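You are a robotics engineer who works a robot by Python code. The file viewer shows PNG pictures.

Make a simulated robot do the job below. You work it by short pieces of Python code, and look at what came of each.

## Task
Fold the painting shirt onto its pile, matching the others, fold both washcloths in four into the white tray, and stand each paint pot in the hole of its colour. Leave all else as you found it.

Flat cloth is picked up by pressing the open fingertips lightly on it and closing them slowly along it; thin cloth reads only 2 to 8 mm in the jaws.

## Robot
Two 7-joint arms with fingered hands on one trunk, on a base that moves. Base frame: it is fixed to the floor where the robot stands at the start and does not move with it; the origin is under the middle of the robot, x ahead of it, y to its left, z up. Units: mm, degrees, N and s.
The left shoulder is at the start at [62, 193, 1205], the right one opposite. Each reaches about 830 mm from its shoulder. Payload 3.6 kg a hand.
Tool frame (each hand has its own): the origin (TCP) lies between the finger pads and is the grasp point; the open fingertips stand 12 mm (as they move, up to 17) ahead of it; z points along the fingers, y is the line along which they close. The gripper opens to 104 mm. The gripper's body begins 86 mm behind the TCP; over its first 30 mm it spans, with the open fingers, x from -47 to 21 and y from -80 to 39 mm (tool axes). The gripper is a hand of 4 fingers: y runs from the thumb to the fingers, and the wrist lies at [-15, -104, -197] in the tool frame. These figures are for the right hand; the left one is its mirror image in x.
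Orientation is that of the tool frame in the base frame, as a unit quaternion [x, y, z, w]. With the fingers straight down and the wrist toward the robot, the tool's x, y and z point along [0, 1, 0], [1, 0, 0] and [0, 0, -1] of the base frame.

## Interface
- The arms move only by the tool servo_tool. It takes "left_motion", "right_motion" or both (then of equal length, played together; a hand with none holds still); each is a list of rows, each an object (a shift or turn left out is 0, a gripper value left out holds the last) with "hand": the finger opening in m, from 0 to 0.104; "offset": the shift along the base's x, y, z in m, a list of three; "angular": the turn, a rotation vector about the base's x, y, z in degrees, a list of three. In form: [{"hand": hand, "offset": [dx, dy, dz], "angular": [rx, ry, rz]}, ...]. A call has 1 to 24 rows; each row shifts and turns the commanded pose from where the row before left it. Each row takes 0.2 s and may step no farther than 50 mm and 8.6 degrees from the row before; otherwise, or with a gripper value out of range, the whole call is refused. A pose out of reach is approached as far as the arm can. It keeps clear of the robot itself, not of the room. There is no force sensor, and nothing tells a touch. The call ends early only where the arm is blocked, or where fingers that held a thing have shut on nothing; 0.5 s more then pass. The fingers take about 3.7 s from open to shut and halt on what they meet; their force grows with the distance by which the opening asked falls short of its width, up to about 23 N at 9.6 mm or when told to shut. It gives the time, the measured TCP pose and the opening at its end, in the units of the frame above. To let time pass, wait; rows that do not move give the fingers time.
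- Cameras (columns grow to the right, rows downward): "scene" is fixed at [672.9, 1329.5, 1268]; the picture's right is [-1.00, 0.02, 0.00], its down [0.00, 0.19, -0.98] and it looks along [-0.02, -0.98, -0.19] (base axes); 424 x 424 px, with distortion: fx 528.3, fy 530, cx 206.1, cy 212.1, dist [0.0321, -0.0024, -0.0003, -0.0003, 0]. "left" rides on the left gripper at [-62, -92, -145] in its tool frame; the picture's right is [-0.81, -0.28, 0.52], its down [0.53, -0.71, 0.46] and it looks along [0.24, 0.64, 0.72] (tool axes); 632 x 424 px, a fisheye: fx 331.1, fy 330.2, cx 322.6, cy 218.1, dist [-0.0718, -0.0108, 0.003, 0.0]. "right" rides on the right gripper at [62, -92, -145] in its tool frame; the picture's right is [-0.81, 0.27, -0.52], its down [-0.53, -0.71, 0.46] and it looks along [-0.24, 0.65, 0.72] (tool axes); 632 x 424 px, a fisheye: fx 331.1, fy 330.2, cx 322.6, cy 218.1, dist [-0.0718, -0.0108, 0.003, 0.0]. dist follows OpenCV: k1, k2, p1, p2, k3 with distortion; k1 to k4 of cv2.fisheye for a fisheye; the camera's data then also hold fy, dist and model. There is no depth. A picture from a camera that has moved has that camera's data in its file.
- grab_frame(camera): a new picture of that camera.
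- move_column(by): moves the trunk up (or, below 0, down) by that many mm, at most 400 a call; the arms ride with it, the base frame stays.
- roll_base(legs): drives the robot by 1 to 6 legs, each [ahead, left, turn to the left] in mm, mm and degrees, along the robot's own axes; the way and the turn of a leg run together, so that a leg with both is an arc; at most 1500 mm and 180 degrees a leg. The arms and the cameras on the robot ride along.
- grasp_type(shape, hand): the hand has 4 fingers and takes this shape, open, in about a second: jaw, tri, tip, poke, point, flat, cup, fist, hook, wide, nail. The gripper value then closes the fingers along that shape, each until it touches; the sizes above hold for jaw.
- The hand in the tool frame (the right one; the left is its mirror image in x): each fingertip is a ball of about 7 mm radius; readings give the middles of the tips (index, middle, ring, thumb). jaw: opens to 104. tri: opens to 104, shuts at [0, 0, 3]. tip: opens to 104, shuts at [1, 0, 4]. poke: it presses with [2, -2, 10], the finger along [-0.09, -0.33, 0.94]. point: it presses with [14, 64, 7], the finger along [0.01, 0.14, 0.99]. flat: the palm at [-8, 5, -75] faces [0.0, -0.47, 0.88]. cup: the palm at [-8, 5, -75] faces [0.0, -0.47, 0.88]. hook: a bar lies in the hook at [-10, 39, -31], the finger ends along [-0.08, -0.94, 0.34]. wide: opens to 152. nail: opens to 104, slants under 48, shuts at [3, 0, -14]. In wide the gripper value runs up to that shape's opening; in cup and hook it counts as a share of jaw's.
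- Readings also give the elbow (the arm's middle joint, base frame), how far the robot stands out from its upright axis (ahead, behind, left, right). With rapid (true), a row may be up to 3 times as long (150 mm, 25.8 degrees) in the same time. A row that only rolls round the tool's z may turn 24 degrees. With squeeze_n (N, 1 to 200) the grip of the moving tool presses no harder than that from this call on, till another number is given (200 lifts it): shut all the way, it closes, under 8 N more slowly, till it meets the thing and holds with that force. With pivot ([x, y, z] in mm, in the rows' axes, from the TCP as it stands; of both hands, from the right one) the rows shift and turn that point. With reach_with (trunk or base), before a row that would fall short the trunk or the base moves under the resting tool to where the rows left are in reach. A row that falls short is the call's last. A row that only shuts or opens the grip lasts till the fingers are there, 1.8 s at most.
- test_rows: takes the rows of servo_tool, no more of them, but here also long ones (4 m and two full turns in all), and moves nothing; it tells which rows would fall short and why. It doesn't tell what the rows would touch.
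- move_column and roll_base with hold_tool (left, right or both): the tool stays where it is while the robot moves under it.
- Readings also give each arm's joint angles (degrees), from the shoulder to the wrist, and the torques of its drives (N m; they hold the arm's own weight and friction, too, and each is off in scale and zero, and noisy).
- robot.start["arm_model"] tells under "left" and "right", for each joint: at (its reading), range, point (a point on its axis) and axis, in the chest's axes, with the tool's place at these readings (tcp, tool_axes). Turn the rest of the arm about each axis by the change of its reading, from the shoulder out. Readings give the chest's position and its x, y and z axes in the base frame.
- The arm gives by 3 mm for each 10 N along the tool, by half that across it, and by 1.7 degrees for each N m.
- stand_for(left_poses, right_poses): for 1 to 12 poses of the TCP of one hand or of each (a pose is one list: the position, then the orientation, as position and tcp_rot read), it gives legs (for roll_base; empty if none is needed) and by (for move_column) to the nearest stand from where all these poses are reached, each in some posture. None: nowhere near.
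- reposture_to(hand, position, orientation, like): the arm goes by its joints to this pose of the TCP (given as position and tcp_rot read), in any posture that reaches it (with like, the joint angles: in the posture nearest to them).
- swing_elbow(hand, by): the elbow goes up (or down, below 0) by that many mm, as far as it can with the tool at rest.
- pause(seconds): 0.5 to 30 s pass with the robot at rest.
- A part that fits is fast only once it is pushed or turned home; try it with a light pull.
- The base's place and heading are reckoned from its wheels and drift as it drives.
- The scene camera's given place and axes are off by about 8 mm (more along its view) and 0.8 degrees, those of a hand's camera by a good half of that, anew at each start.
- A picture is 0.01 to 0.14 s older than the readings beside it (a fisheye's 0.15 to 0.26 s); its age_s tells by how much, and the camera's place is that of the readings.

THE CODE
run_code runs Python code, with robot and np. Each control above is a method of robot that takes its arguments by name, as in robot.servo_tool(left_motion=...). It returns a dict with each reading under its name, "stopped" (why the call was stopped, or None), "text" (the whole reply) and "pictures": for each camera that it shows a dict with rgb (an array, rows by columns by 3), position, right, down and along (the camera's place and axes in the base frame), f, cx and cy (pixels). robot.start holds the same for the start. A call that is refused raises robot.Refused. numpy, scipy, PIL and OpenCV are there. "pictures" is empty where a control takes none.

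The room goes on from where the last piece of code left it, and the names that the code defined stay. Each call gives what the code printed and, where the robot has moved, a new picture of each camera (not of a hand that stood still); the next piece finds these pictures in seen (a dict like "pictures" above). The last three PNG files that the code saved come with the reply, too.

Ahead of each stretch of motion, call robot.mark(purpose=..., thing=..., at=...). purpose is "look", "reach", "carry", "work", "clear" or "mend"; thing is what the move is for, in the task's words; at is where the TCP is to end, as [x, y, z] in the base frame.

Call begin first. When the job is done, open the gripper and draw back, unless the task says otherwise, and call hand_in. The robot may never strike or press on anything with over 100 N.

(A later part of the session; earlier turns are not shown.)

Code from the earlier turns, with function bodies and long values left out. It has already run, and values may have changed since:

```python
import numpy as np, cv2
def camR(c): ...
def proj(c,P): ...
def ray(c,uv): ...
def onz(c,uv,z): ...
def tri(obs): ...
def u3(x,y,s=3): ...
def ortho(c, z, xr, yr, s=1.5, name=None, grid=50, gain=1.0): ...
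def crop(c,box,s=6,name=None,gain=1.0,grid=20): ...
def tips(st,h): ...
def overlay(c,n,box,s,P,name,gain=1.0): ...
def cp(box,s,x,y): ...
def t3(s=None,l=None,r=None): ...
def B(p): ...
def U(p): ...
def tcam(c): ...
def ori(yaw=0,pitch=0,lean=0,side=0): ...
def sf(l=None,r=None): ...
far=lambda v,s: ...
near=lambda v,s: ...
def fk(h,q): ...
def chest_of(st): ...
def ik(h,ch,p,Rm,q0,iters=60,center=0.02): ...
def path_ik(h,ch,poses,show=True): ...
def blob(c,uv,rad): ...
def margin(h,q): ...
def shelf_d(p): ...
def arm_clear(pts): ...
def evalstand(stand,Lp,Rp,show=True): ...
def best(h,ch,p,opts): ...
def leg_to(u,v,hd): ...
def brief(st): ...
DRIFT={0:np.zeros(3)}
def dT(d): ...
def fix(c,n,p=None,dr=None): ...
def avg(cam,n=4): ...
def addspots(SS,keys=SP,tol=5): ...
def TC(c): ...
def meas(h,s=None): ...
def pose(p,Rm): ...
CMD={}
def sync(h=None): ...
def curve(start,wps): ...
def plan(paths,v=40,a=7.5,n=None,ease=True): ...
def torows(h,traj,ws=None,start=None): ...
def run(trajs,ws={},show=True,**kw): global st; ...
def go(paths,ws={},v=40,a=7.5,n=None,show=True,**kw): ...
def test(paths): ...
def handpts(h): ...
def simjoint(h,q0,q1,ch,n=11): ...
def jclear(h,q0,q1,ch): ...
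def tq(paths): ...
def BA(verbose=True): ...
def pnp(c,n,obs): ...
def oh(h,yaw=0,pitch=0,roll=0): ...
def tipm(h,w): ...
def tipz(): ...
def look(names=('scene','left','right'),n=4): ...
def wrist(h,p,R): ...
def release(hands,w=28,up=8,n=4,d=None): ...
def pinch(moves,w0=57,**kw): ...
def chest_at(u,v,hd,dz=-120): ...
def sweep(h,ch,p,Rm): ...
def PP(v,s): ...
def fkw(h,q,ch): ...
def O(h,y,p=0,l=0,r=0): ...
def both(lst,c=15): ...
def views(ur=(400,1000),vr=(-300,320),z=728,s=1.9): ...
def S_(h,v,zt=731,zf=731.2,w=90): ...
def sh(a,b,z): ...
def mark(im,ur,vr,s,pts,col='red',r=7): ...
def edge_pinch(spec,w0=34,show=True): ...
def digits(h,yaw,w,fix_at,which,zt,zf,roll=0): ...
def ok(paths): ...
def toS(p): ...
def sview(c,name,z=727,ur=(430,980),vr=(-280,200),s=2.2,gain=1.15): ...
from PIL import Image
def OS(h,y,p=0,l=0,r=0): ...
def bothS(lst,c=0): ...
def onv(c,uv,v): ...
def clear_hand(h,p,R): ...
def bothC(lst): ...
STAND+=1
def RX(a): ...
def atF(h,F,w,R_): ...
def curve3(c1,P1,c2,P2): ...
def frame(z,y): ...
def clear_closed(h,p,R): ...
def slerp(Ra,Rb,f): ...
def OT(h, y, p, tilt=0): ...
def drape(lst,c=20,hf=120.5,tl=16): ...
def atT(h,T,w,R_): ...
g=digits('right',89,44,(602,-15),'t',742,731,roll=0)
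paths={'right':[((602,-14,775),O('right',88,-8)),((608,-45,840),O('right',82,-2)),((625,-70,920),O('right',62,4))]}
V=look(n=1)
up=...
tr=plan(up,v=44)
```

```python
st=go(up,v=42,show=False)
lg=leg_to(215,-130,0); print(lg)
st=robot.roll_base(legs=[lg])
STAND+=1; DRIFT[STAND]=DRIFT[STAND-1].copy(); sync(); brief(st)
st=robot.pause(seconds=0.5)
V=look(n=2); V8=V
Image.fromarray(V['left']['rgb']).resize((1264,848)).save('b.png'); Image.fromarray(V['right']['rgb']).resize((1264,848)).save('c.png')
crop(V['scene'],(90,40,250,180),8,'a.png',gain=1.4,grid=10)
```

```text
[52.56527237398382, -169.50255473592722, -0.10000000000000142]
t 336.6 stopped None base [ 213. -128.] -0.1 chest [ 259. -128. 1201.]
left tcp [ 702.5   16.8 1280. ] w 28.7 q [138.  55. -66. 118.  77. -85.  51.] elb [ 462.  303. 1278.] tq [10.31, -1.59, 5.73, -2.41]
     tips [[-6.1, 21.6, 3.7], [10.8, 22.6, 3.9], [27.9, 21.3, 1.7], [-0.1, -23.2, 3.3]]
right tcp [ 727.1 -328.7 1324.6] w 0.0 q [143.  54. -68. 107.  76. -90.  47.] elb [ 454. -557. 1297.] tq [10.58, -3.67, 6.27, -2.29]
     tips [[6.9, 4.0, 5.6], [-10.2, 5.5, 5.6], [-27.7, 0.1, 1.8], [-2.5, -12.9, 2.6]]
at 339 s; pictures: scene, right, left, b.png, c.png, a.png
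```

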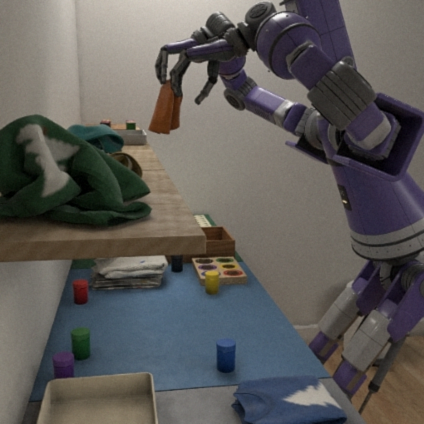

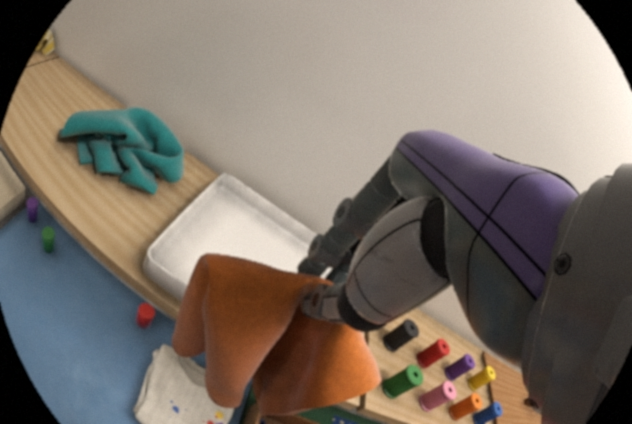

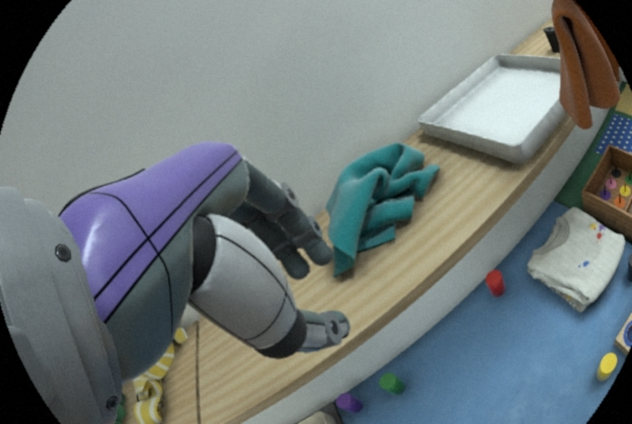

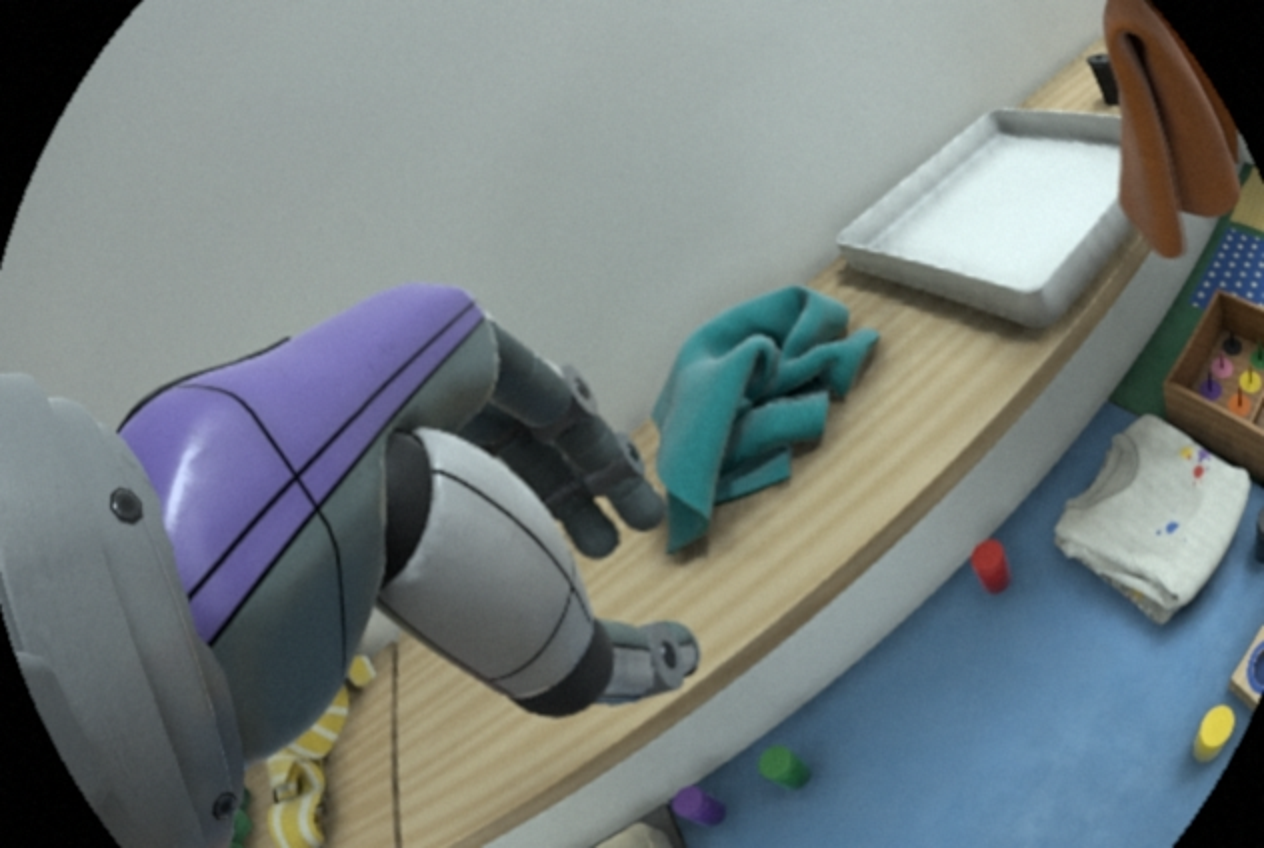

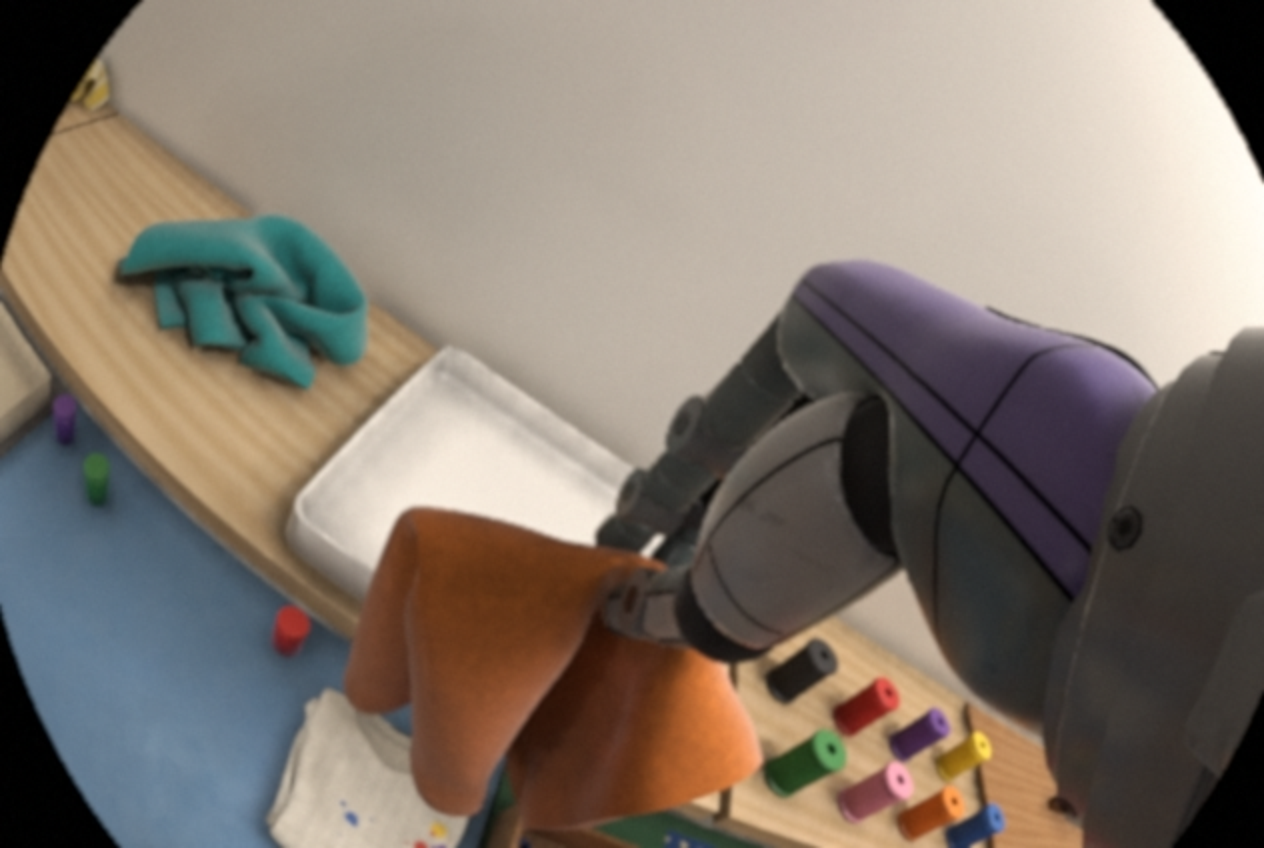

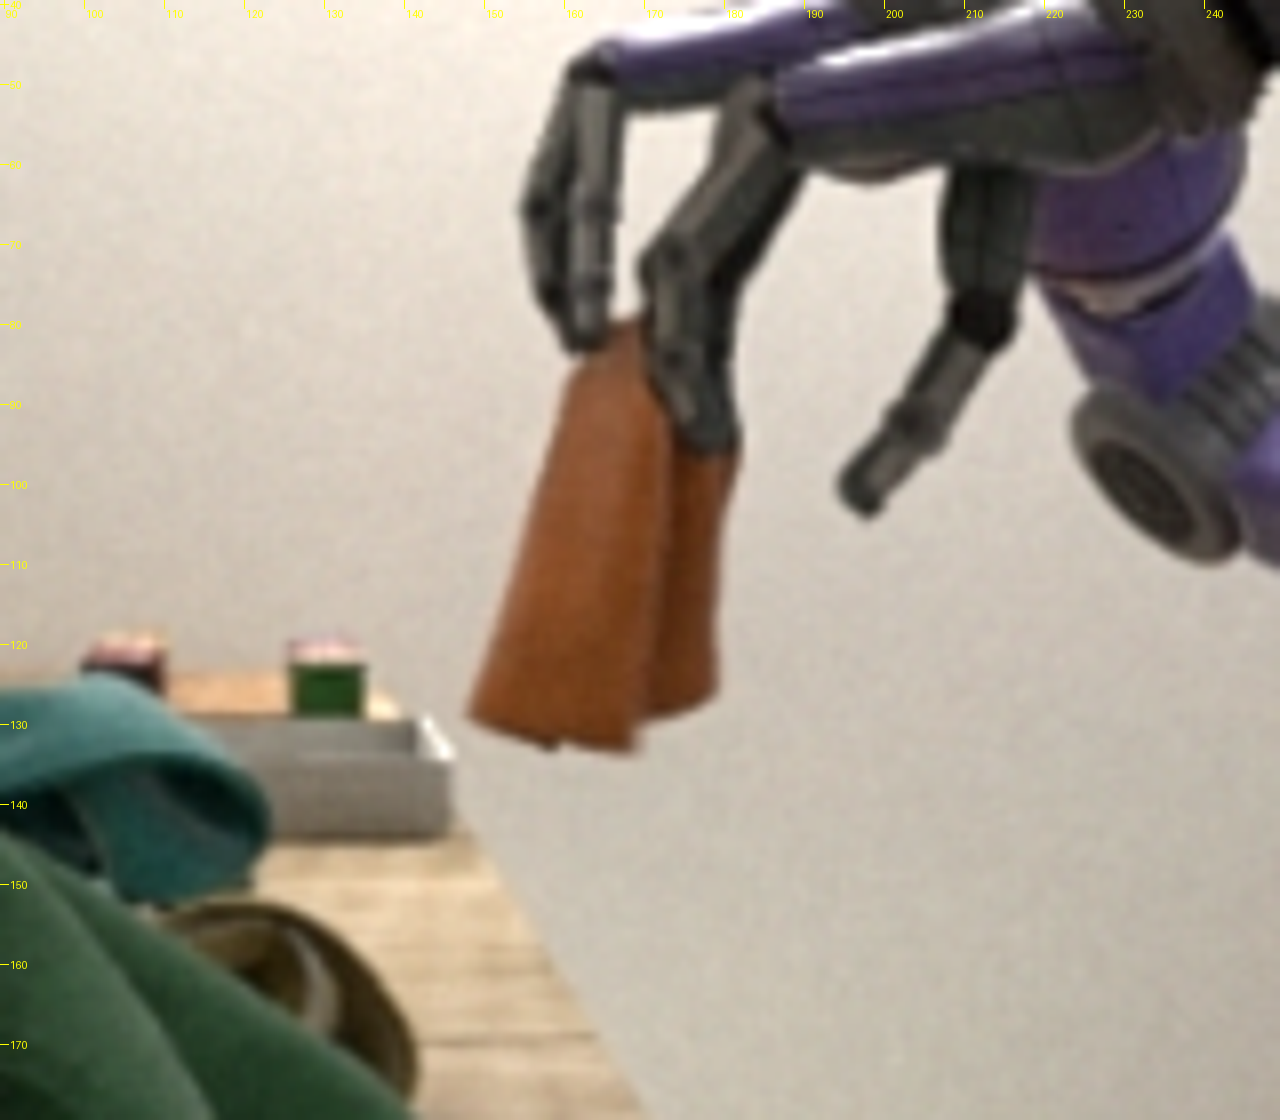

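```python
cl=TC(V['left']); cr=TC(V['right']); cs=TC(V['scene'])
print('near left',tri([(cl,(516,146.5)),(cr,(148,250))]))
print('far left',tri([(cl,(420,121)),(cr,(224,174.5))]))
print('far right',onz(cl,(498,55.5),1181))
ortho(cl,1181,(740,1060),(-500,-160),3,'a.png',grid=20,gain=1.0); ortho(cr,1181,(740,1060),(-500,-160),3,'b.png',grid=20,gain=1.0)
```

```text
near left (array([ 794.9, -212.4, 1180.1]), [1.9657958999403455, 2.2010597409978656])
far left (array([1000.1, -212.8, 1178.2]), [0.4562677940356921, 0.47302327942854194])
far right [ 996.7 -440.5 1181. ]
at 339 s; pictures: a.png, b.png
```

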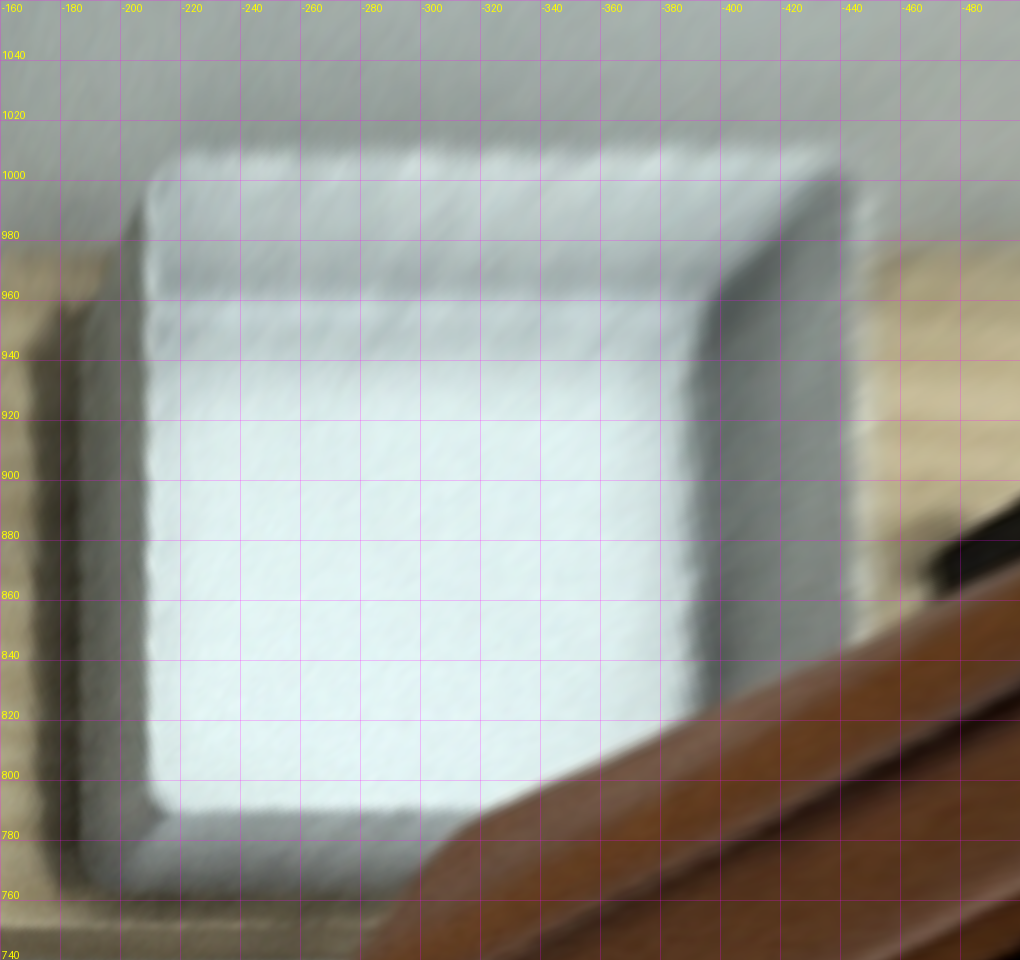

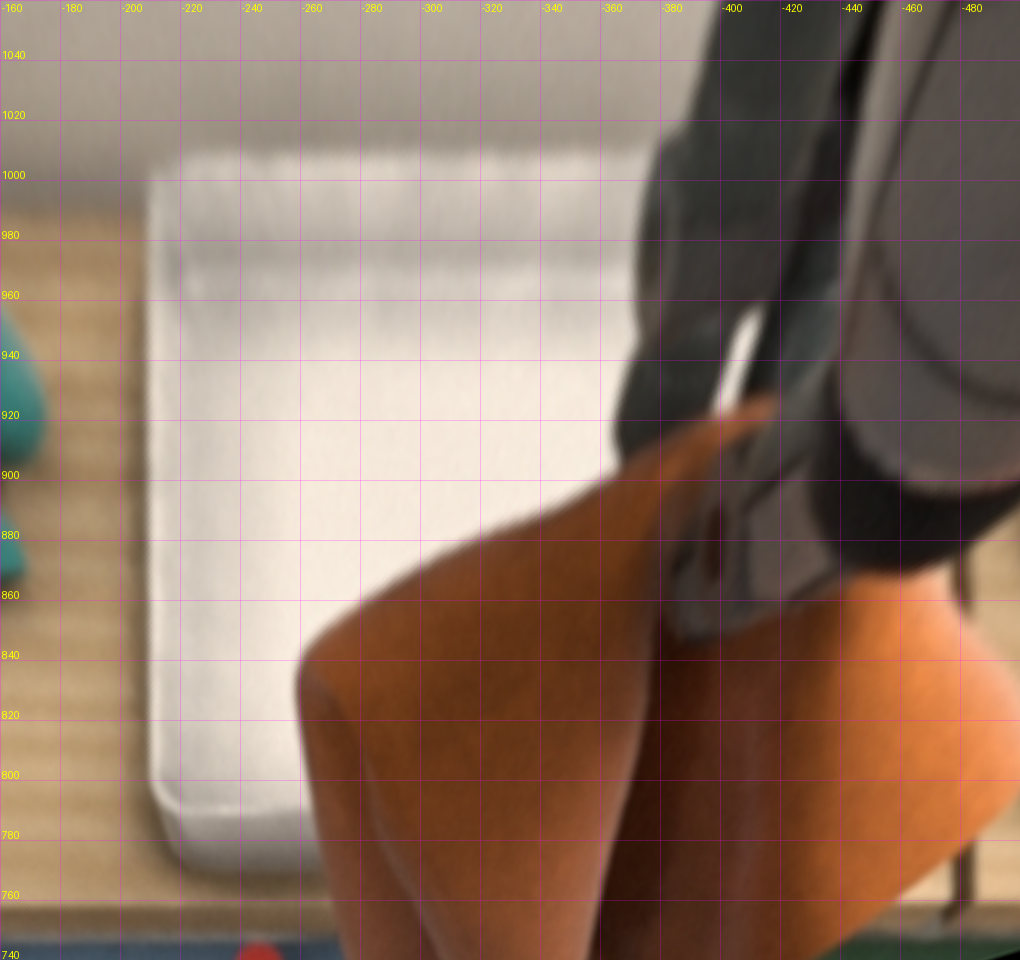

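```python
import inspect
from PIL import Image
V9=look()
brief(st)
for k in V9:
    Image.fromarray(np.clip(V9[k]['rgb'],0,255).astype(np.uint8)).resize((V9[k]['rgb'].shape[1]*2,V9[k]['rgb'].shape[0]*2),Image.LANCZOS).save(f'/tmp/v_{k}.png')
print(CMD)
```

```text
t 337.4 stopped None base [ 213. -129.] -0.1 chest [ 259. -129. 1201.]
left tcp [ 702.7   15.8 1279.9] w 28.7 q [138.  55. -66. 118.  77. -85.  51.] elb [ 462.  302. 1278.] tq [10.75, -1.87, 5.68, -2.52]
     tips [[-6.1, 21.6, 3.7], [10.8, 22.6, 3.9], [27.9, 21.3, 1.7], [-0.1, -23.2, 3.3]]
right tcp [ 727.3 -329.7 1324.6] w 0.0 q [143.  54. -68. 107.  76. -90.  47.] elb [ 454. -557. 1297.] tq [10.2, -3.47, 6.37, -2.32]
     tips [[6.9, 4.0, 5.6], [-10.2, 5.5, 5.6], [-27.7, 0.1, 1.8], [-2.5, -12.9, 2.6]]
{'left': (array([ 702.3,   17.6, 1280. ]), array([[ 0.2,  0.9,  0.3],
       [ 1. , -0.2, -0.1],
       [ 0. ,  0.3, -0.9]])), 'right': (array([ 726.8, -327.9, 1324.6]), array([[-0.1,  0.9,  0.3],
       [ 1. ,  0.1,  0. ],
       [ 0. ,  0.3, -0.9]]))}
at 339 s; pictures: v_scene.png, v_left.png, v_right.png
```

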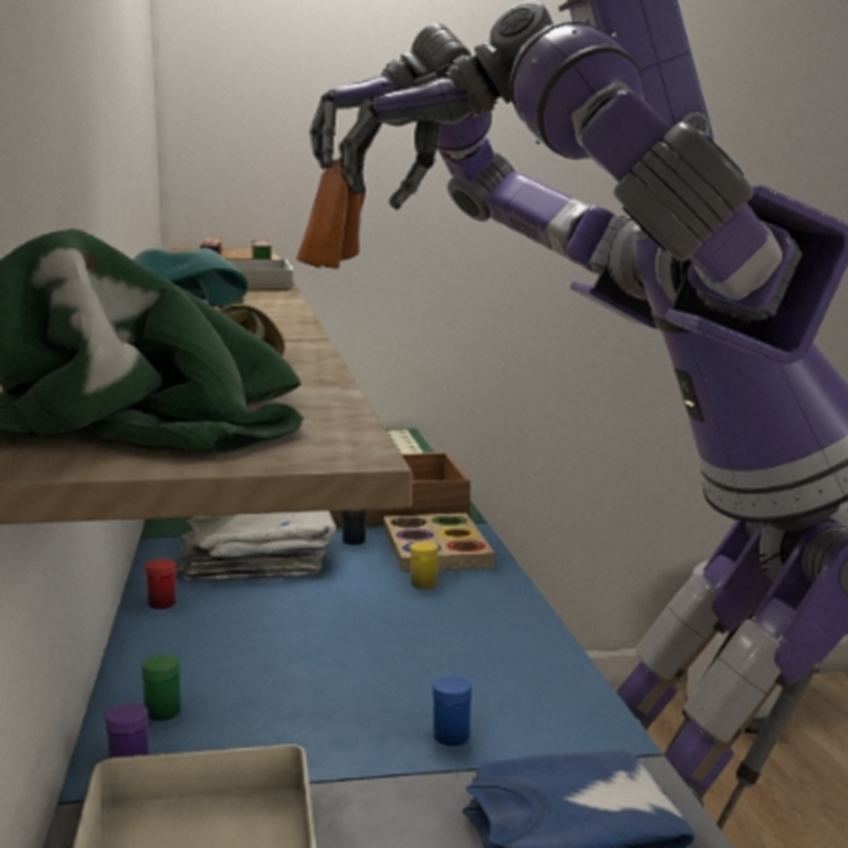

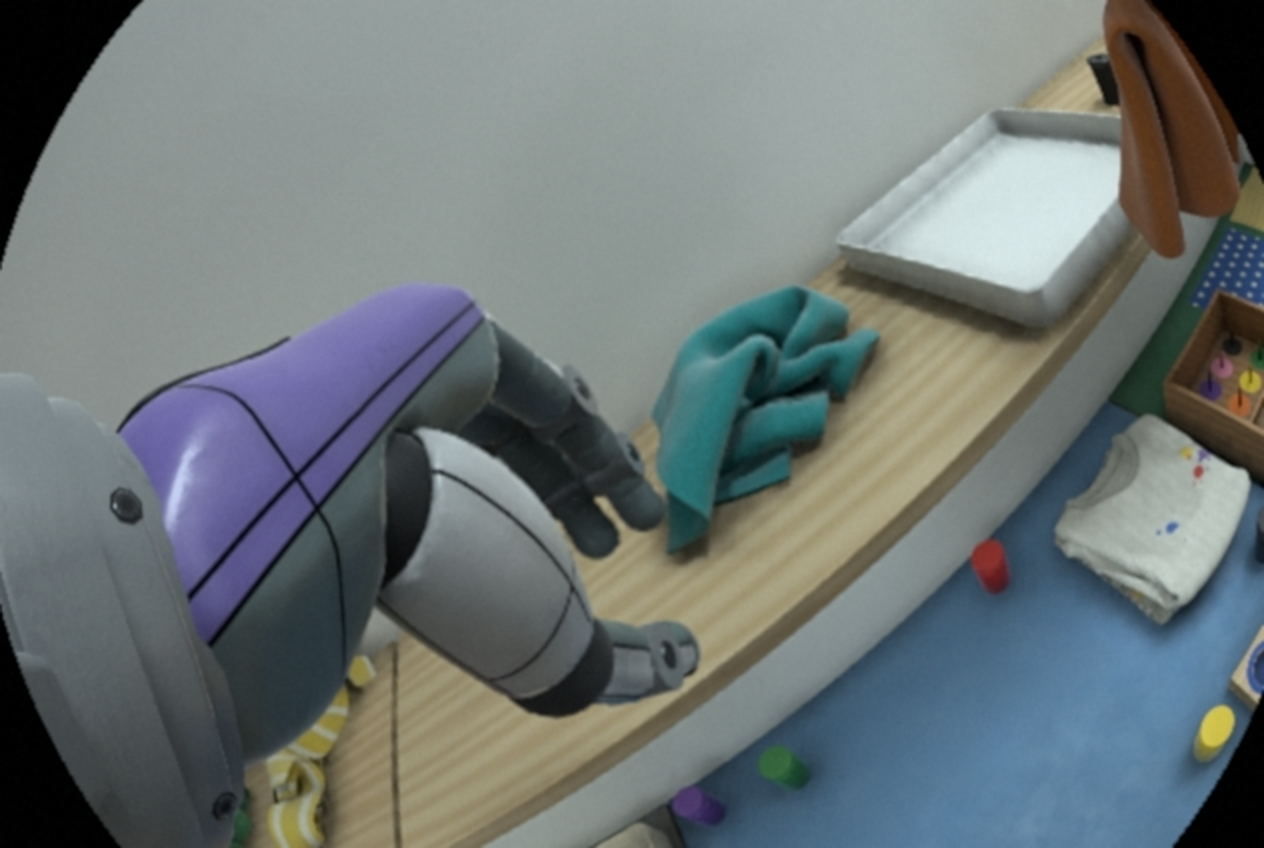

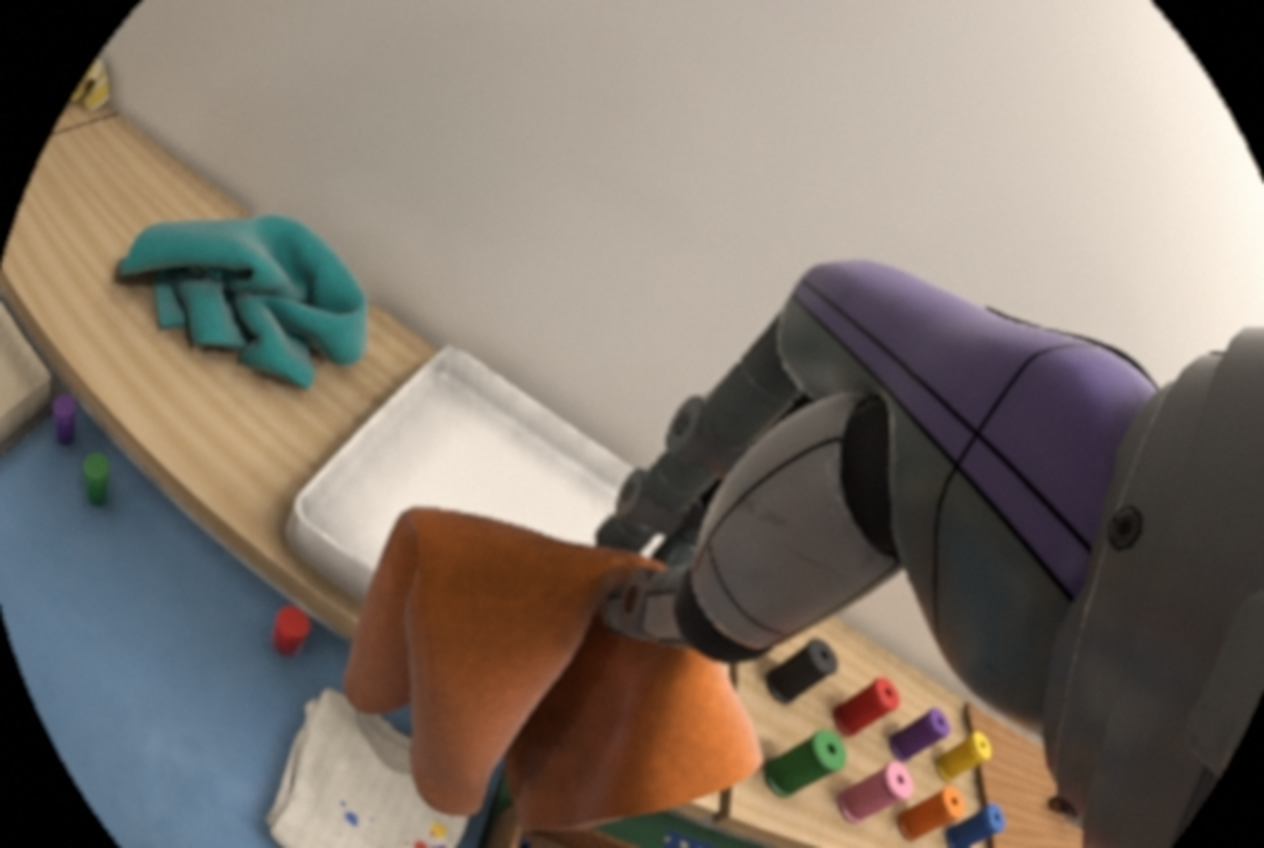

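```python
path=[((765,-329,1305),O('right',3,20)),((830,-329,1290),O('right',2,20)),((880,-329,1252),O('right',1,18)),((918,-329,1210),O('right',0,15)),((946,-329,1182),O('right',0,12))]
print(tq({'right':path}))
robot.mark(purpose='carry',thing='orange washcloth',at=[float(x) for x in B((946,-329,1176))])
ok({'right':path})
go({'right':path},v=25,show=True)
st=robot.pause(seconds=0.5)
V=look()
for k in V:
    Image.fromarray(np.clip(V[k]['rgb'],0,255).astype(np.uint8)).resize((V[k]['rgb'].shape[1]*2,V[k]['rgb'].shape[0]*2),Image.LANCZOS).save(f'/tmp/v_{k}.png')
```

```text
['every row is in reach']
right err [-0.1 -0.8  0.5] 0.2 deg
t 342.1 stopped None base [ 213. -129.] -0.1 chest [ 259. -129. 1202.]
left tcp [ 702.2   15.8 1280.1] w 28.7 q [138.  55. -66. 118.  77. -85.  51.] elb [ 462.  302. 1278.] tq [10.25, -1.44, 5.7, -2.51]
     tips [[-6.1, 21.6, 3.7], [10.8, 22.6, 3.9], [27.9, 21.3, 1.7], [-0.1, -23.2, 3.3]]
right tcp [ 946.1 -330.5 1182.5] w 0.0 q [126.  30. -76.  59.  64. -68.  30.] elb [ 555. -454. 1251.] tq [15.17, -1.32, 5.85, -0.28]
     tips [[6.9, 4.0, 5.6], [-10.2, 5.5, 5.6], [-27.7, 0.1, 1.8], [-2.5, -12.9, 2.6]]
NOTE ["right joints allow a turn about the tool's z of: [60.0, -40.0]"]
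at 343 s; pictures: scene, right, v_scene.png, v_left.png, v_right.png
```

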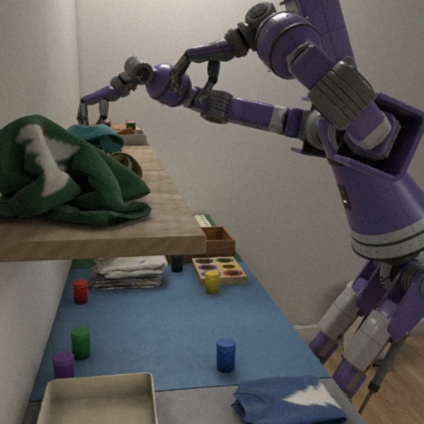

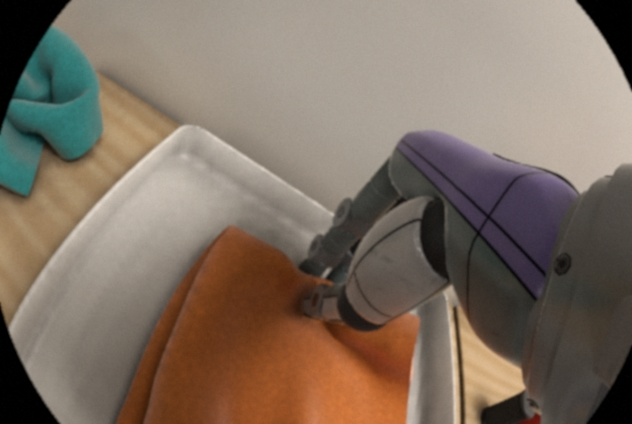

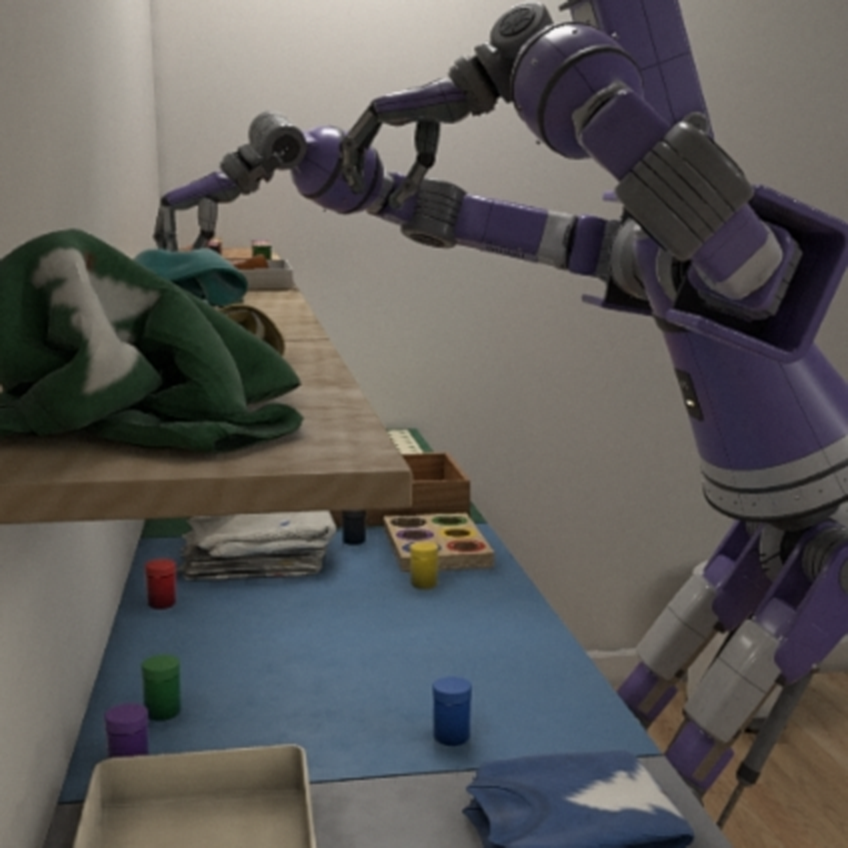

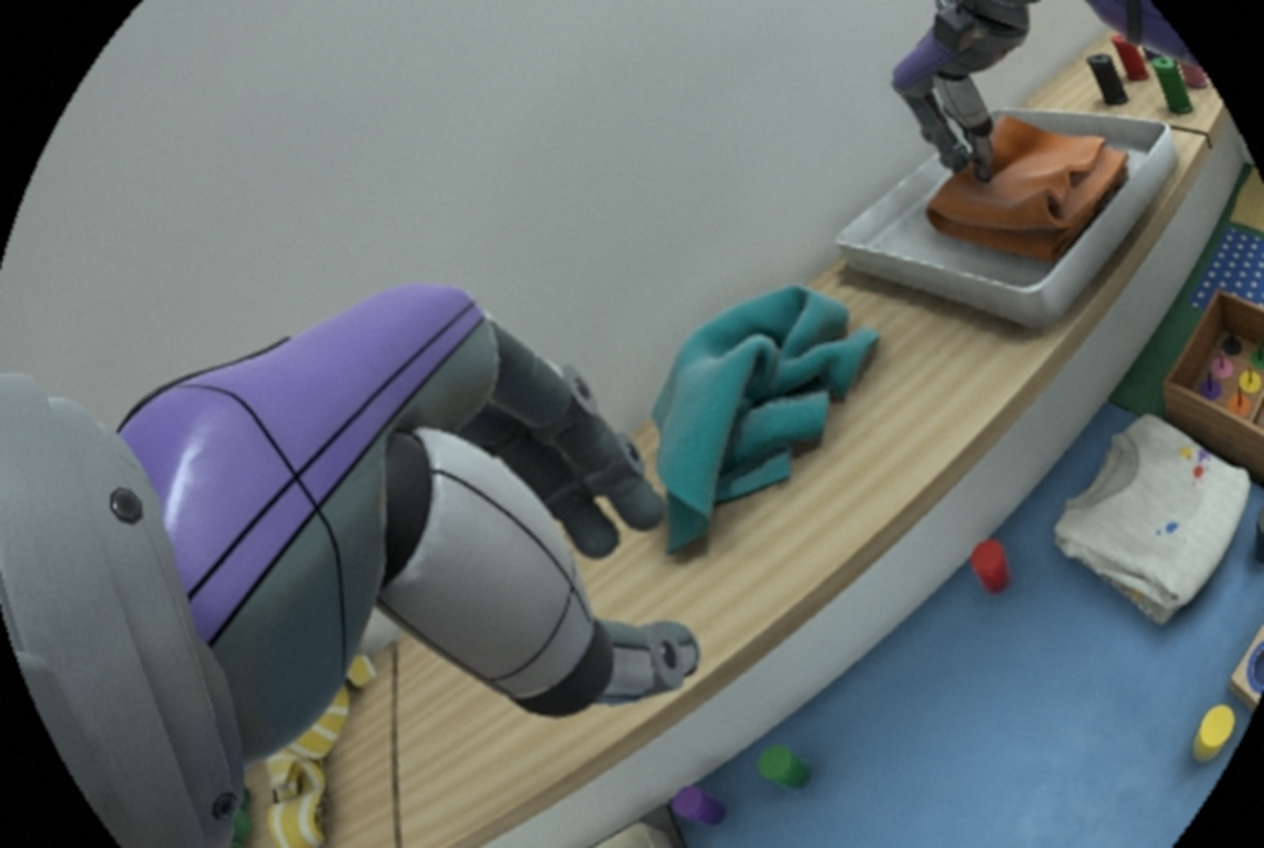

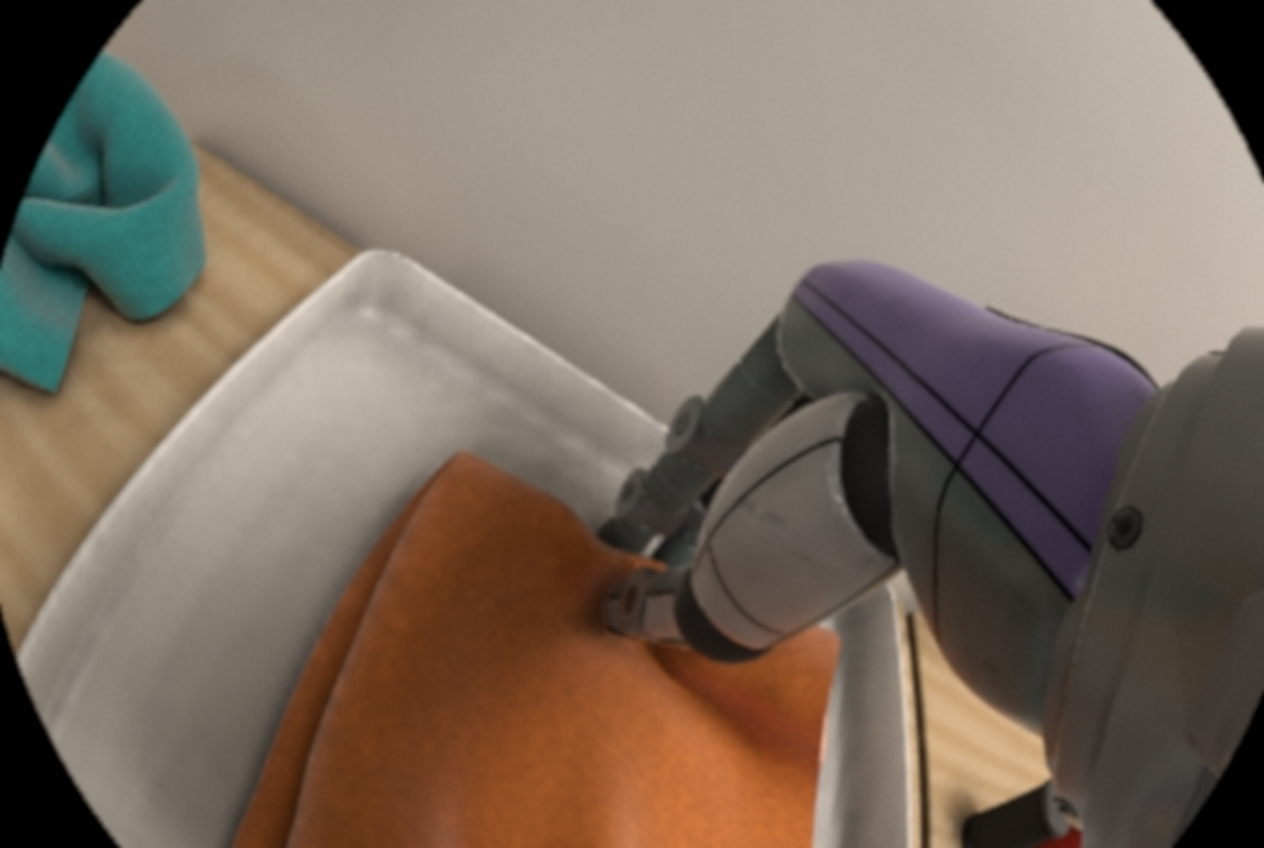

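```python
crop(V['left'],(440,35,600,150),7,'/tmp/c1.png',1.1,0)
ortho(TC(V['left']),1165,(760,1040),(-480,-180),3,'/tmp/o1.png',50,1.0)
```

```text
at 343 s; pictures: c1.png, o1.png
```

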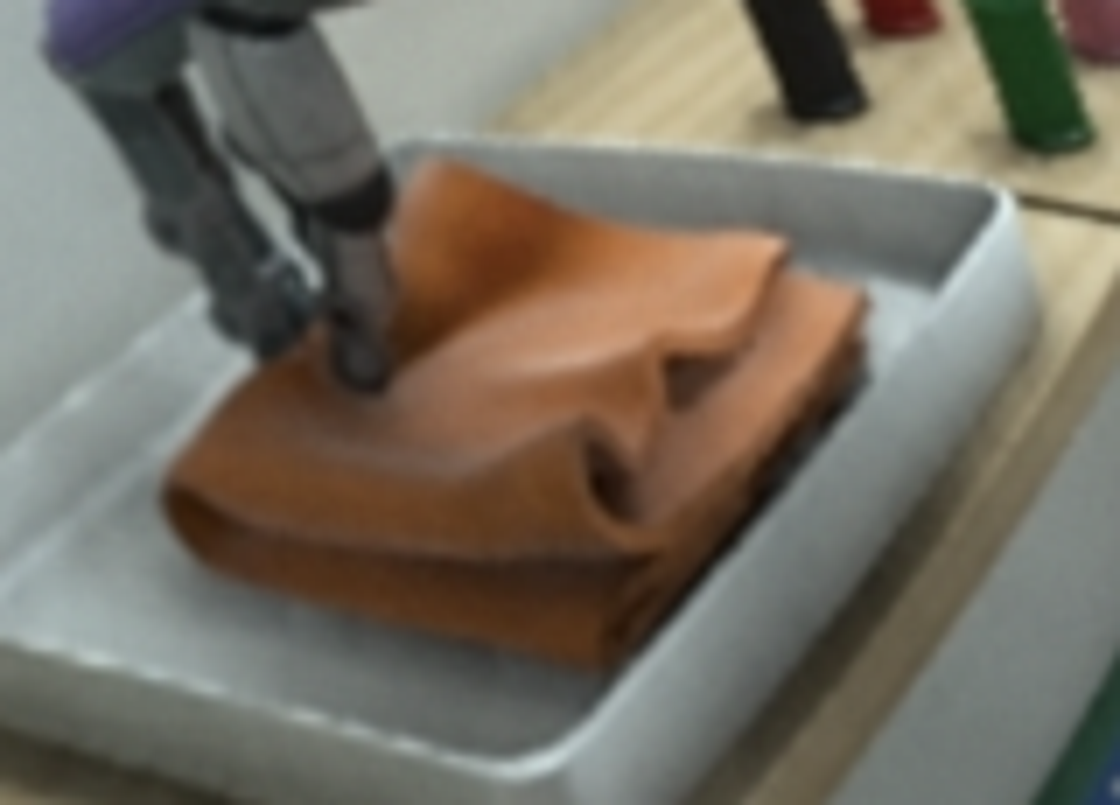

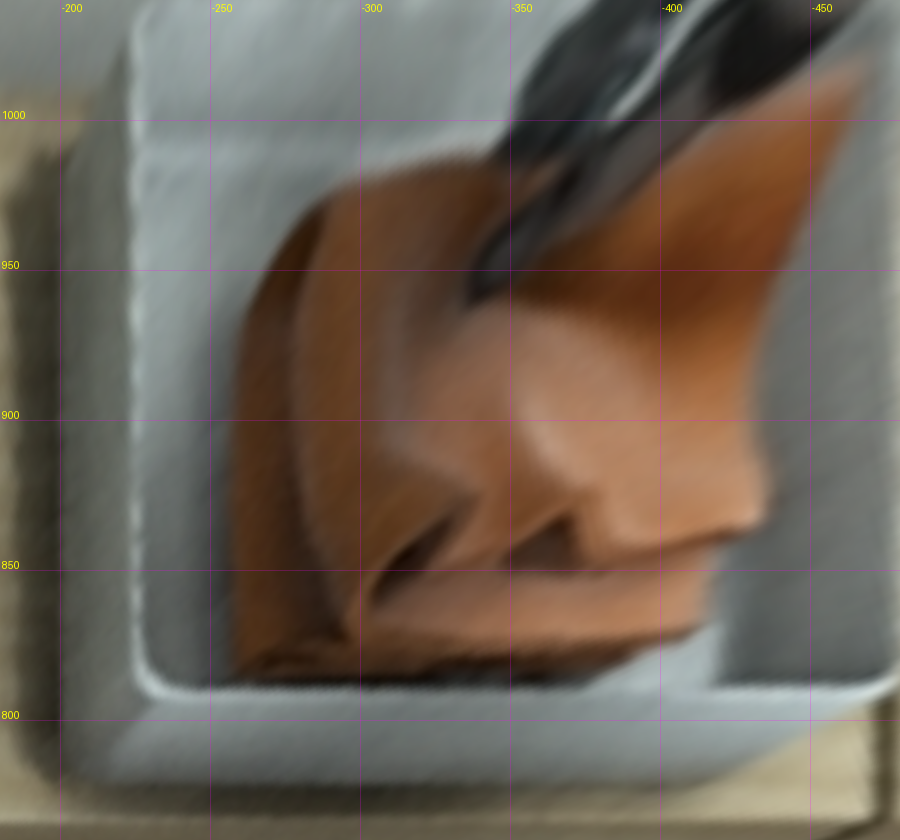

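```python
R_=O('right',0,10)
go({'right':[((954,-329,1174),R_)]},v=8,n=2,show=False)
robot.mark(purpose='clear',thing='orange washcloth',at=[float(x) for x in B((900,-329,1250))])
p=CMD['right'][0].copy()
tr={'right':[(p+np.array(d),R_) for d in [(3,0,0),(7,0,0),(10,0,2),(11,0,10),(10,0,25)]]}
run(tr,{'right':[14,24,30,32,32]},show=False)
path=[((945,-329,1235),O('right',0,12)),((900,-329,1250),O('right',0,15))]
ok({'right':path}); go({'right':path},v=30,show=True)
st=robot.pause(seconds=0.5)
V=look()
crop(V['left'],(440,35,600,150),7,'/tmp/c1.png',1.1,0)
Image.fromarray(np.clip(V['right']['rgb'],0,255).astype(np.uint8)).resize((1264,848),Image.LANCZOS).save('/tmp/v_right.png')
```

```text
right err [-0.1 -1.8 -0.5] 0.3 deg
t 346.2 stopped None base [ 213. -129.] -0.1 chest [ 259. -128. 1204.]
left tcp [ 702.7   15.9 1280. ] w 28.7 q [137.  55. -66. 119.  76. -85.  51.] elb [ 461.  303. 1279.] tq [11.19, -2.39, 5.65, -2.5]
     tips [[-6.1, 21.6, 3.7], [10.8, 22.6, 3.9], [27.9, 21.3, 1.7], [-0.1, -23.2, 3.3]]
right tcp [ 900.1 -331.5 1249.5] w 34.2 q [132.  36. -75.  72.  64. -75.  35.] elb [ 532. -483. 1277.] tq [14.83, -2.14, 7.39, -0.62]
     tips [[5.6, 22.8, 4.1], [-11.1, 23.5, 3.7], [-26.8, 22.5, 0.4], [1.1, -24.1, 3.1]]
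NOTE ["right joints allow a turn about the tool's z of: [80.0, -60.0]"]
at 347 s; pictures: scene, right, c1.png, v_right.png
```

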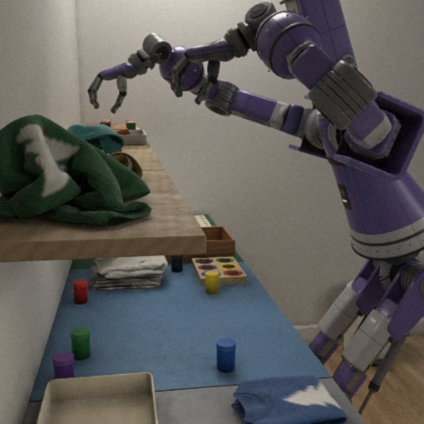

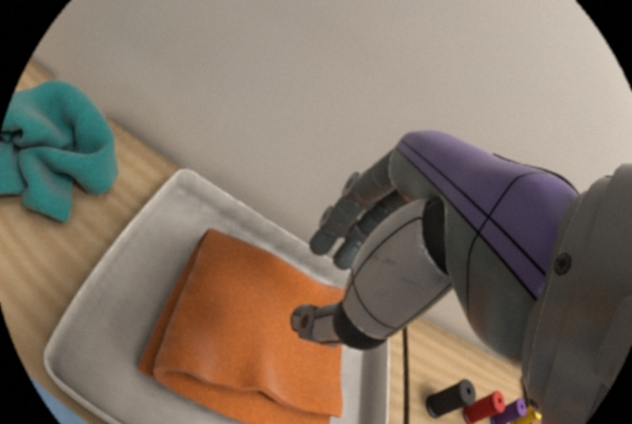

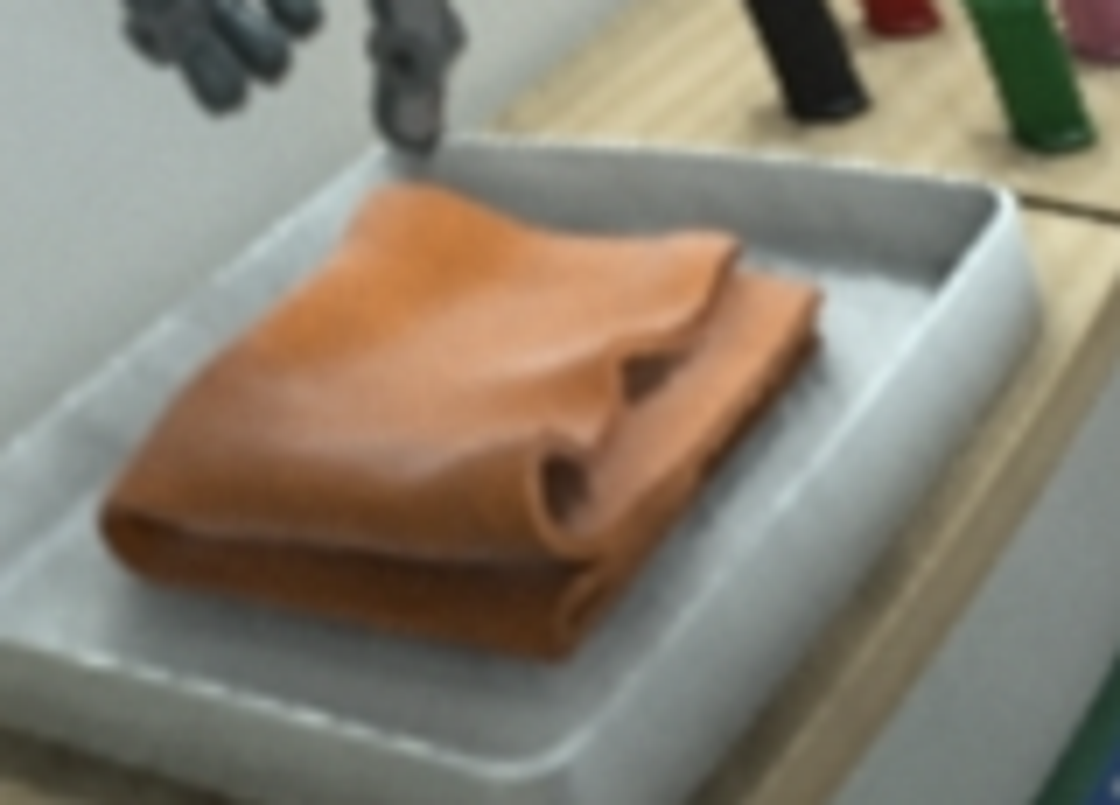

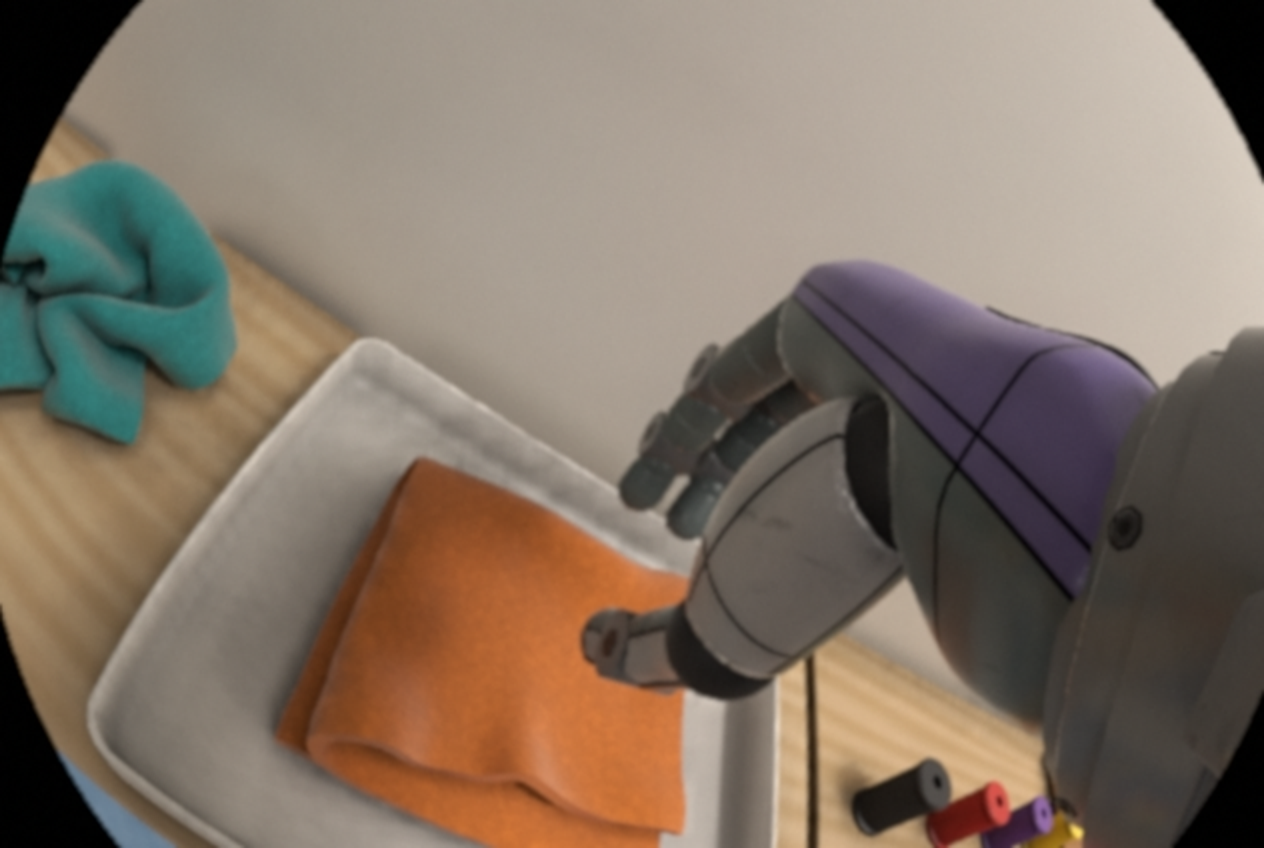

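```python
VA=V
ortho(TC(V['right']),1172,(760,1040),(-480,-180),3,'/tmp/o1.png',50,1.0)
crop(V['left'],(310,130,450,290),7,'/tmp/c1.png',1.3,20)
crop(V9['right'],(50,95,200,205),7,'/tmp/c2.png',1.3,20)
```

```text
at 347 s; pictures: o1.png, c1.png, c2.png
```

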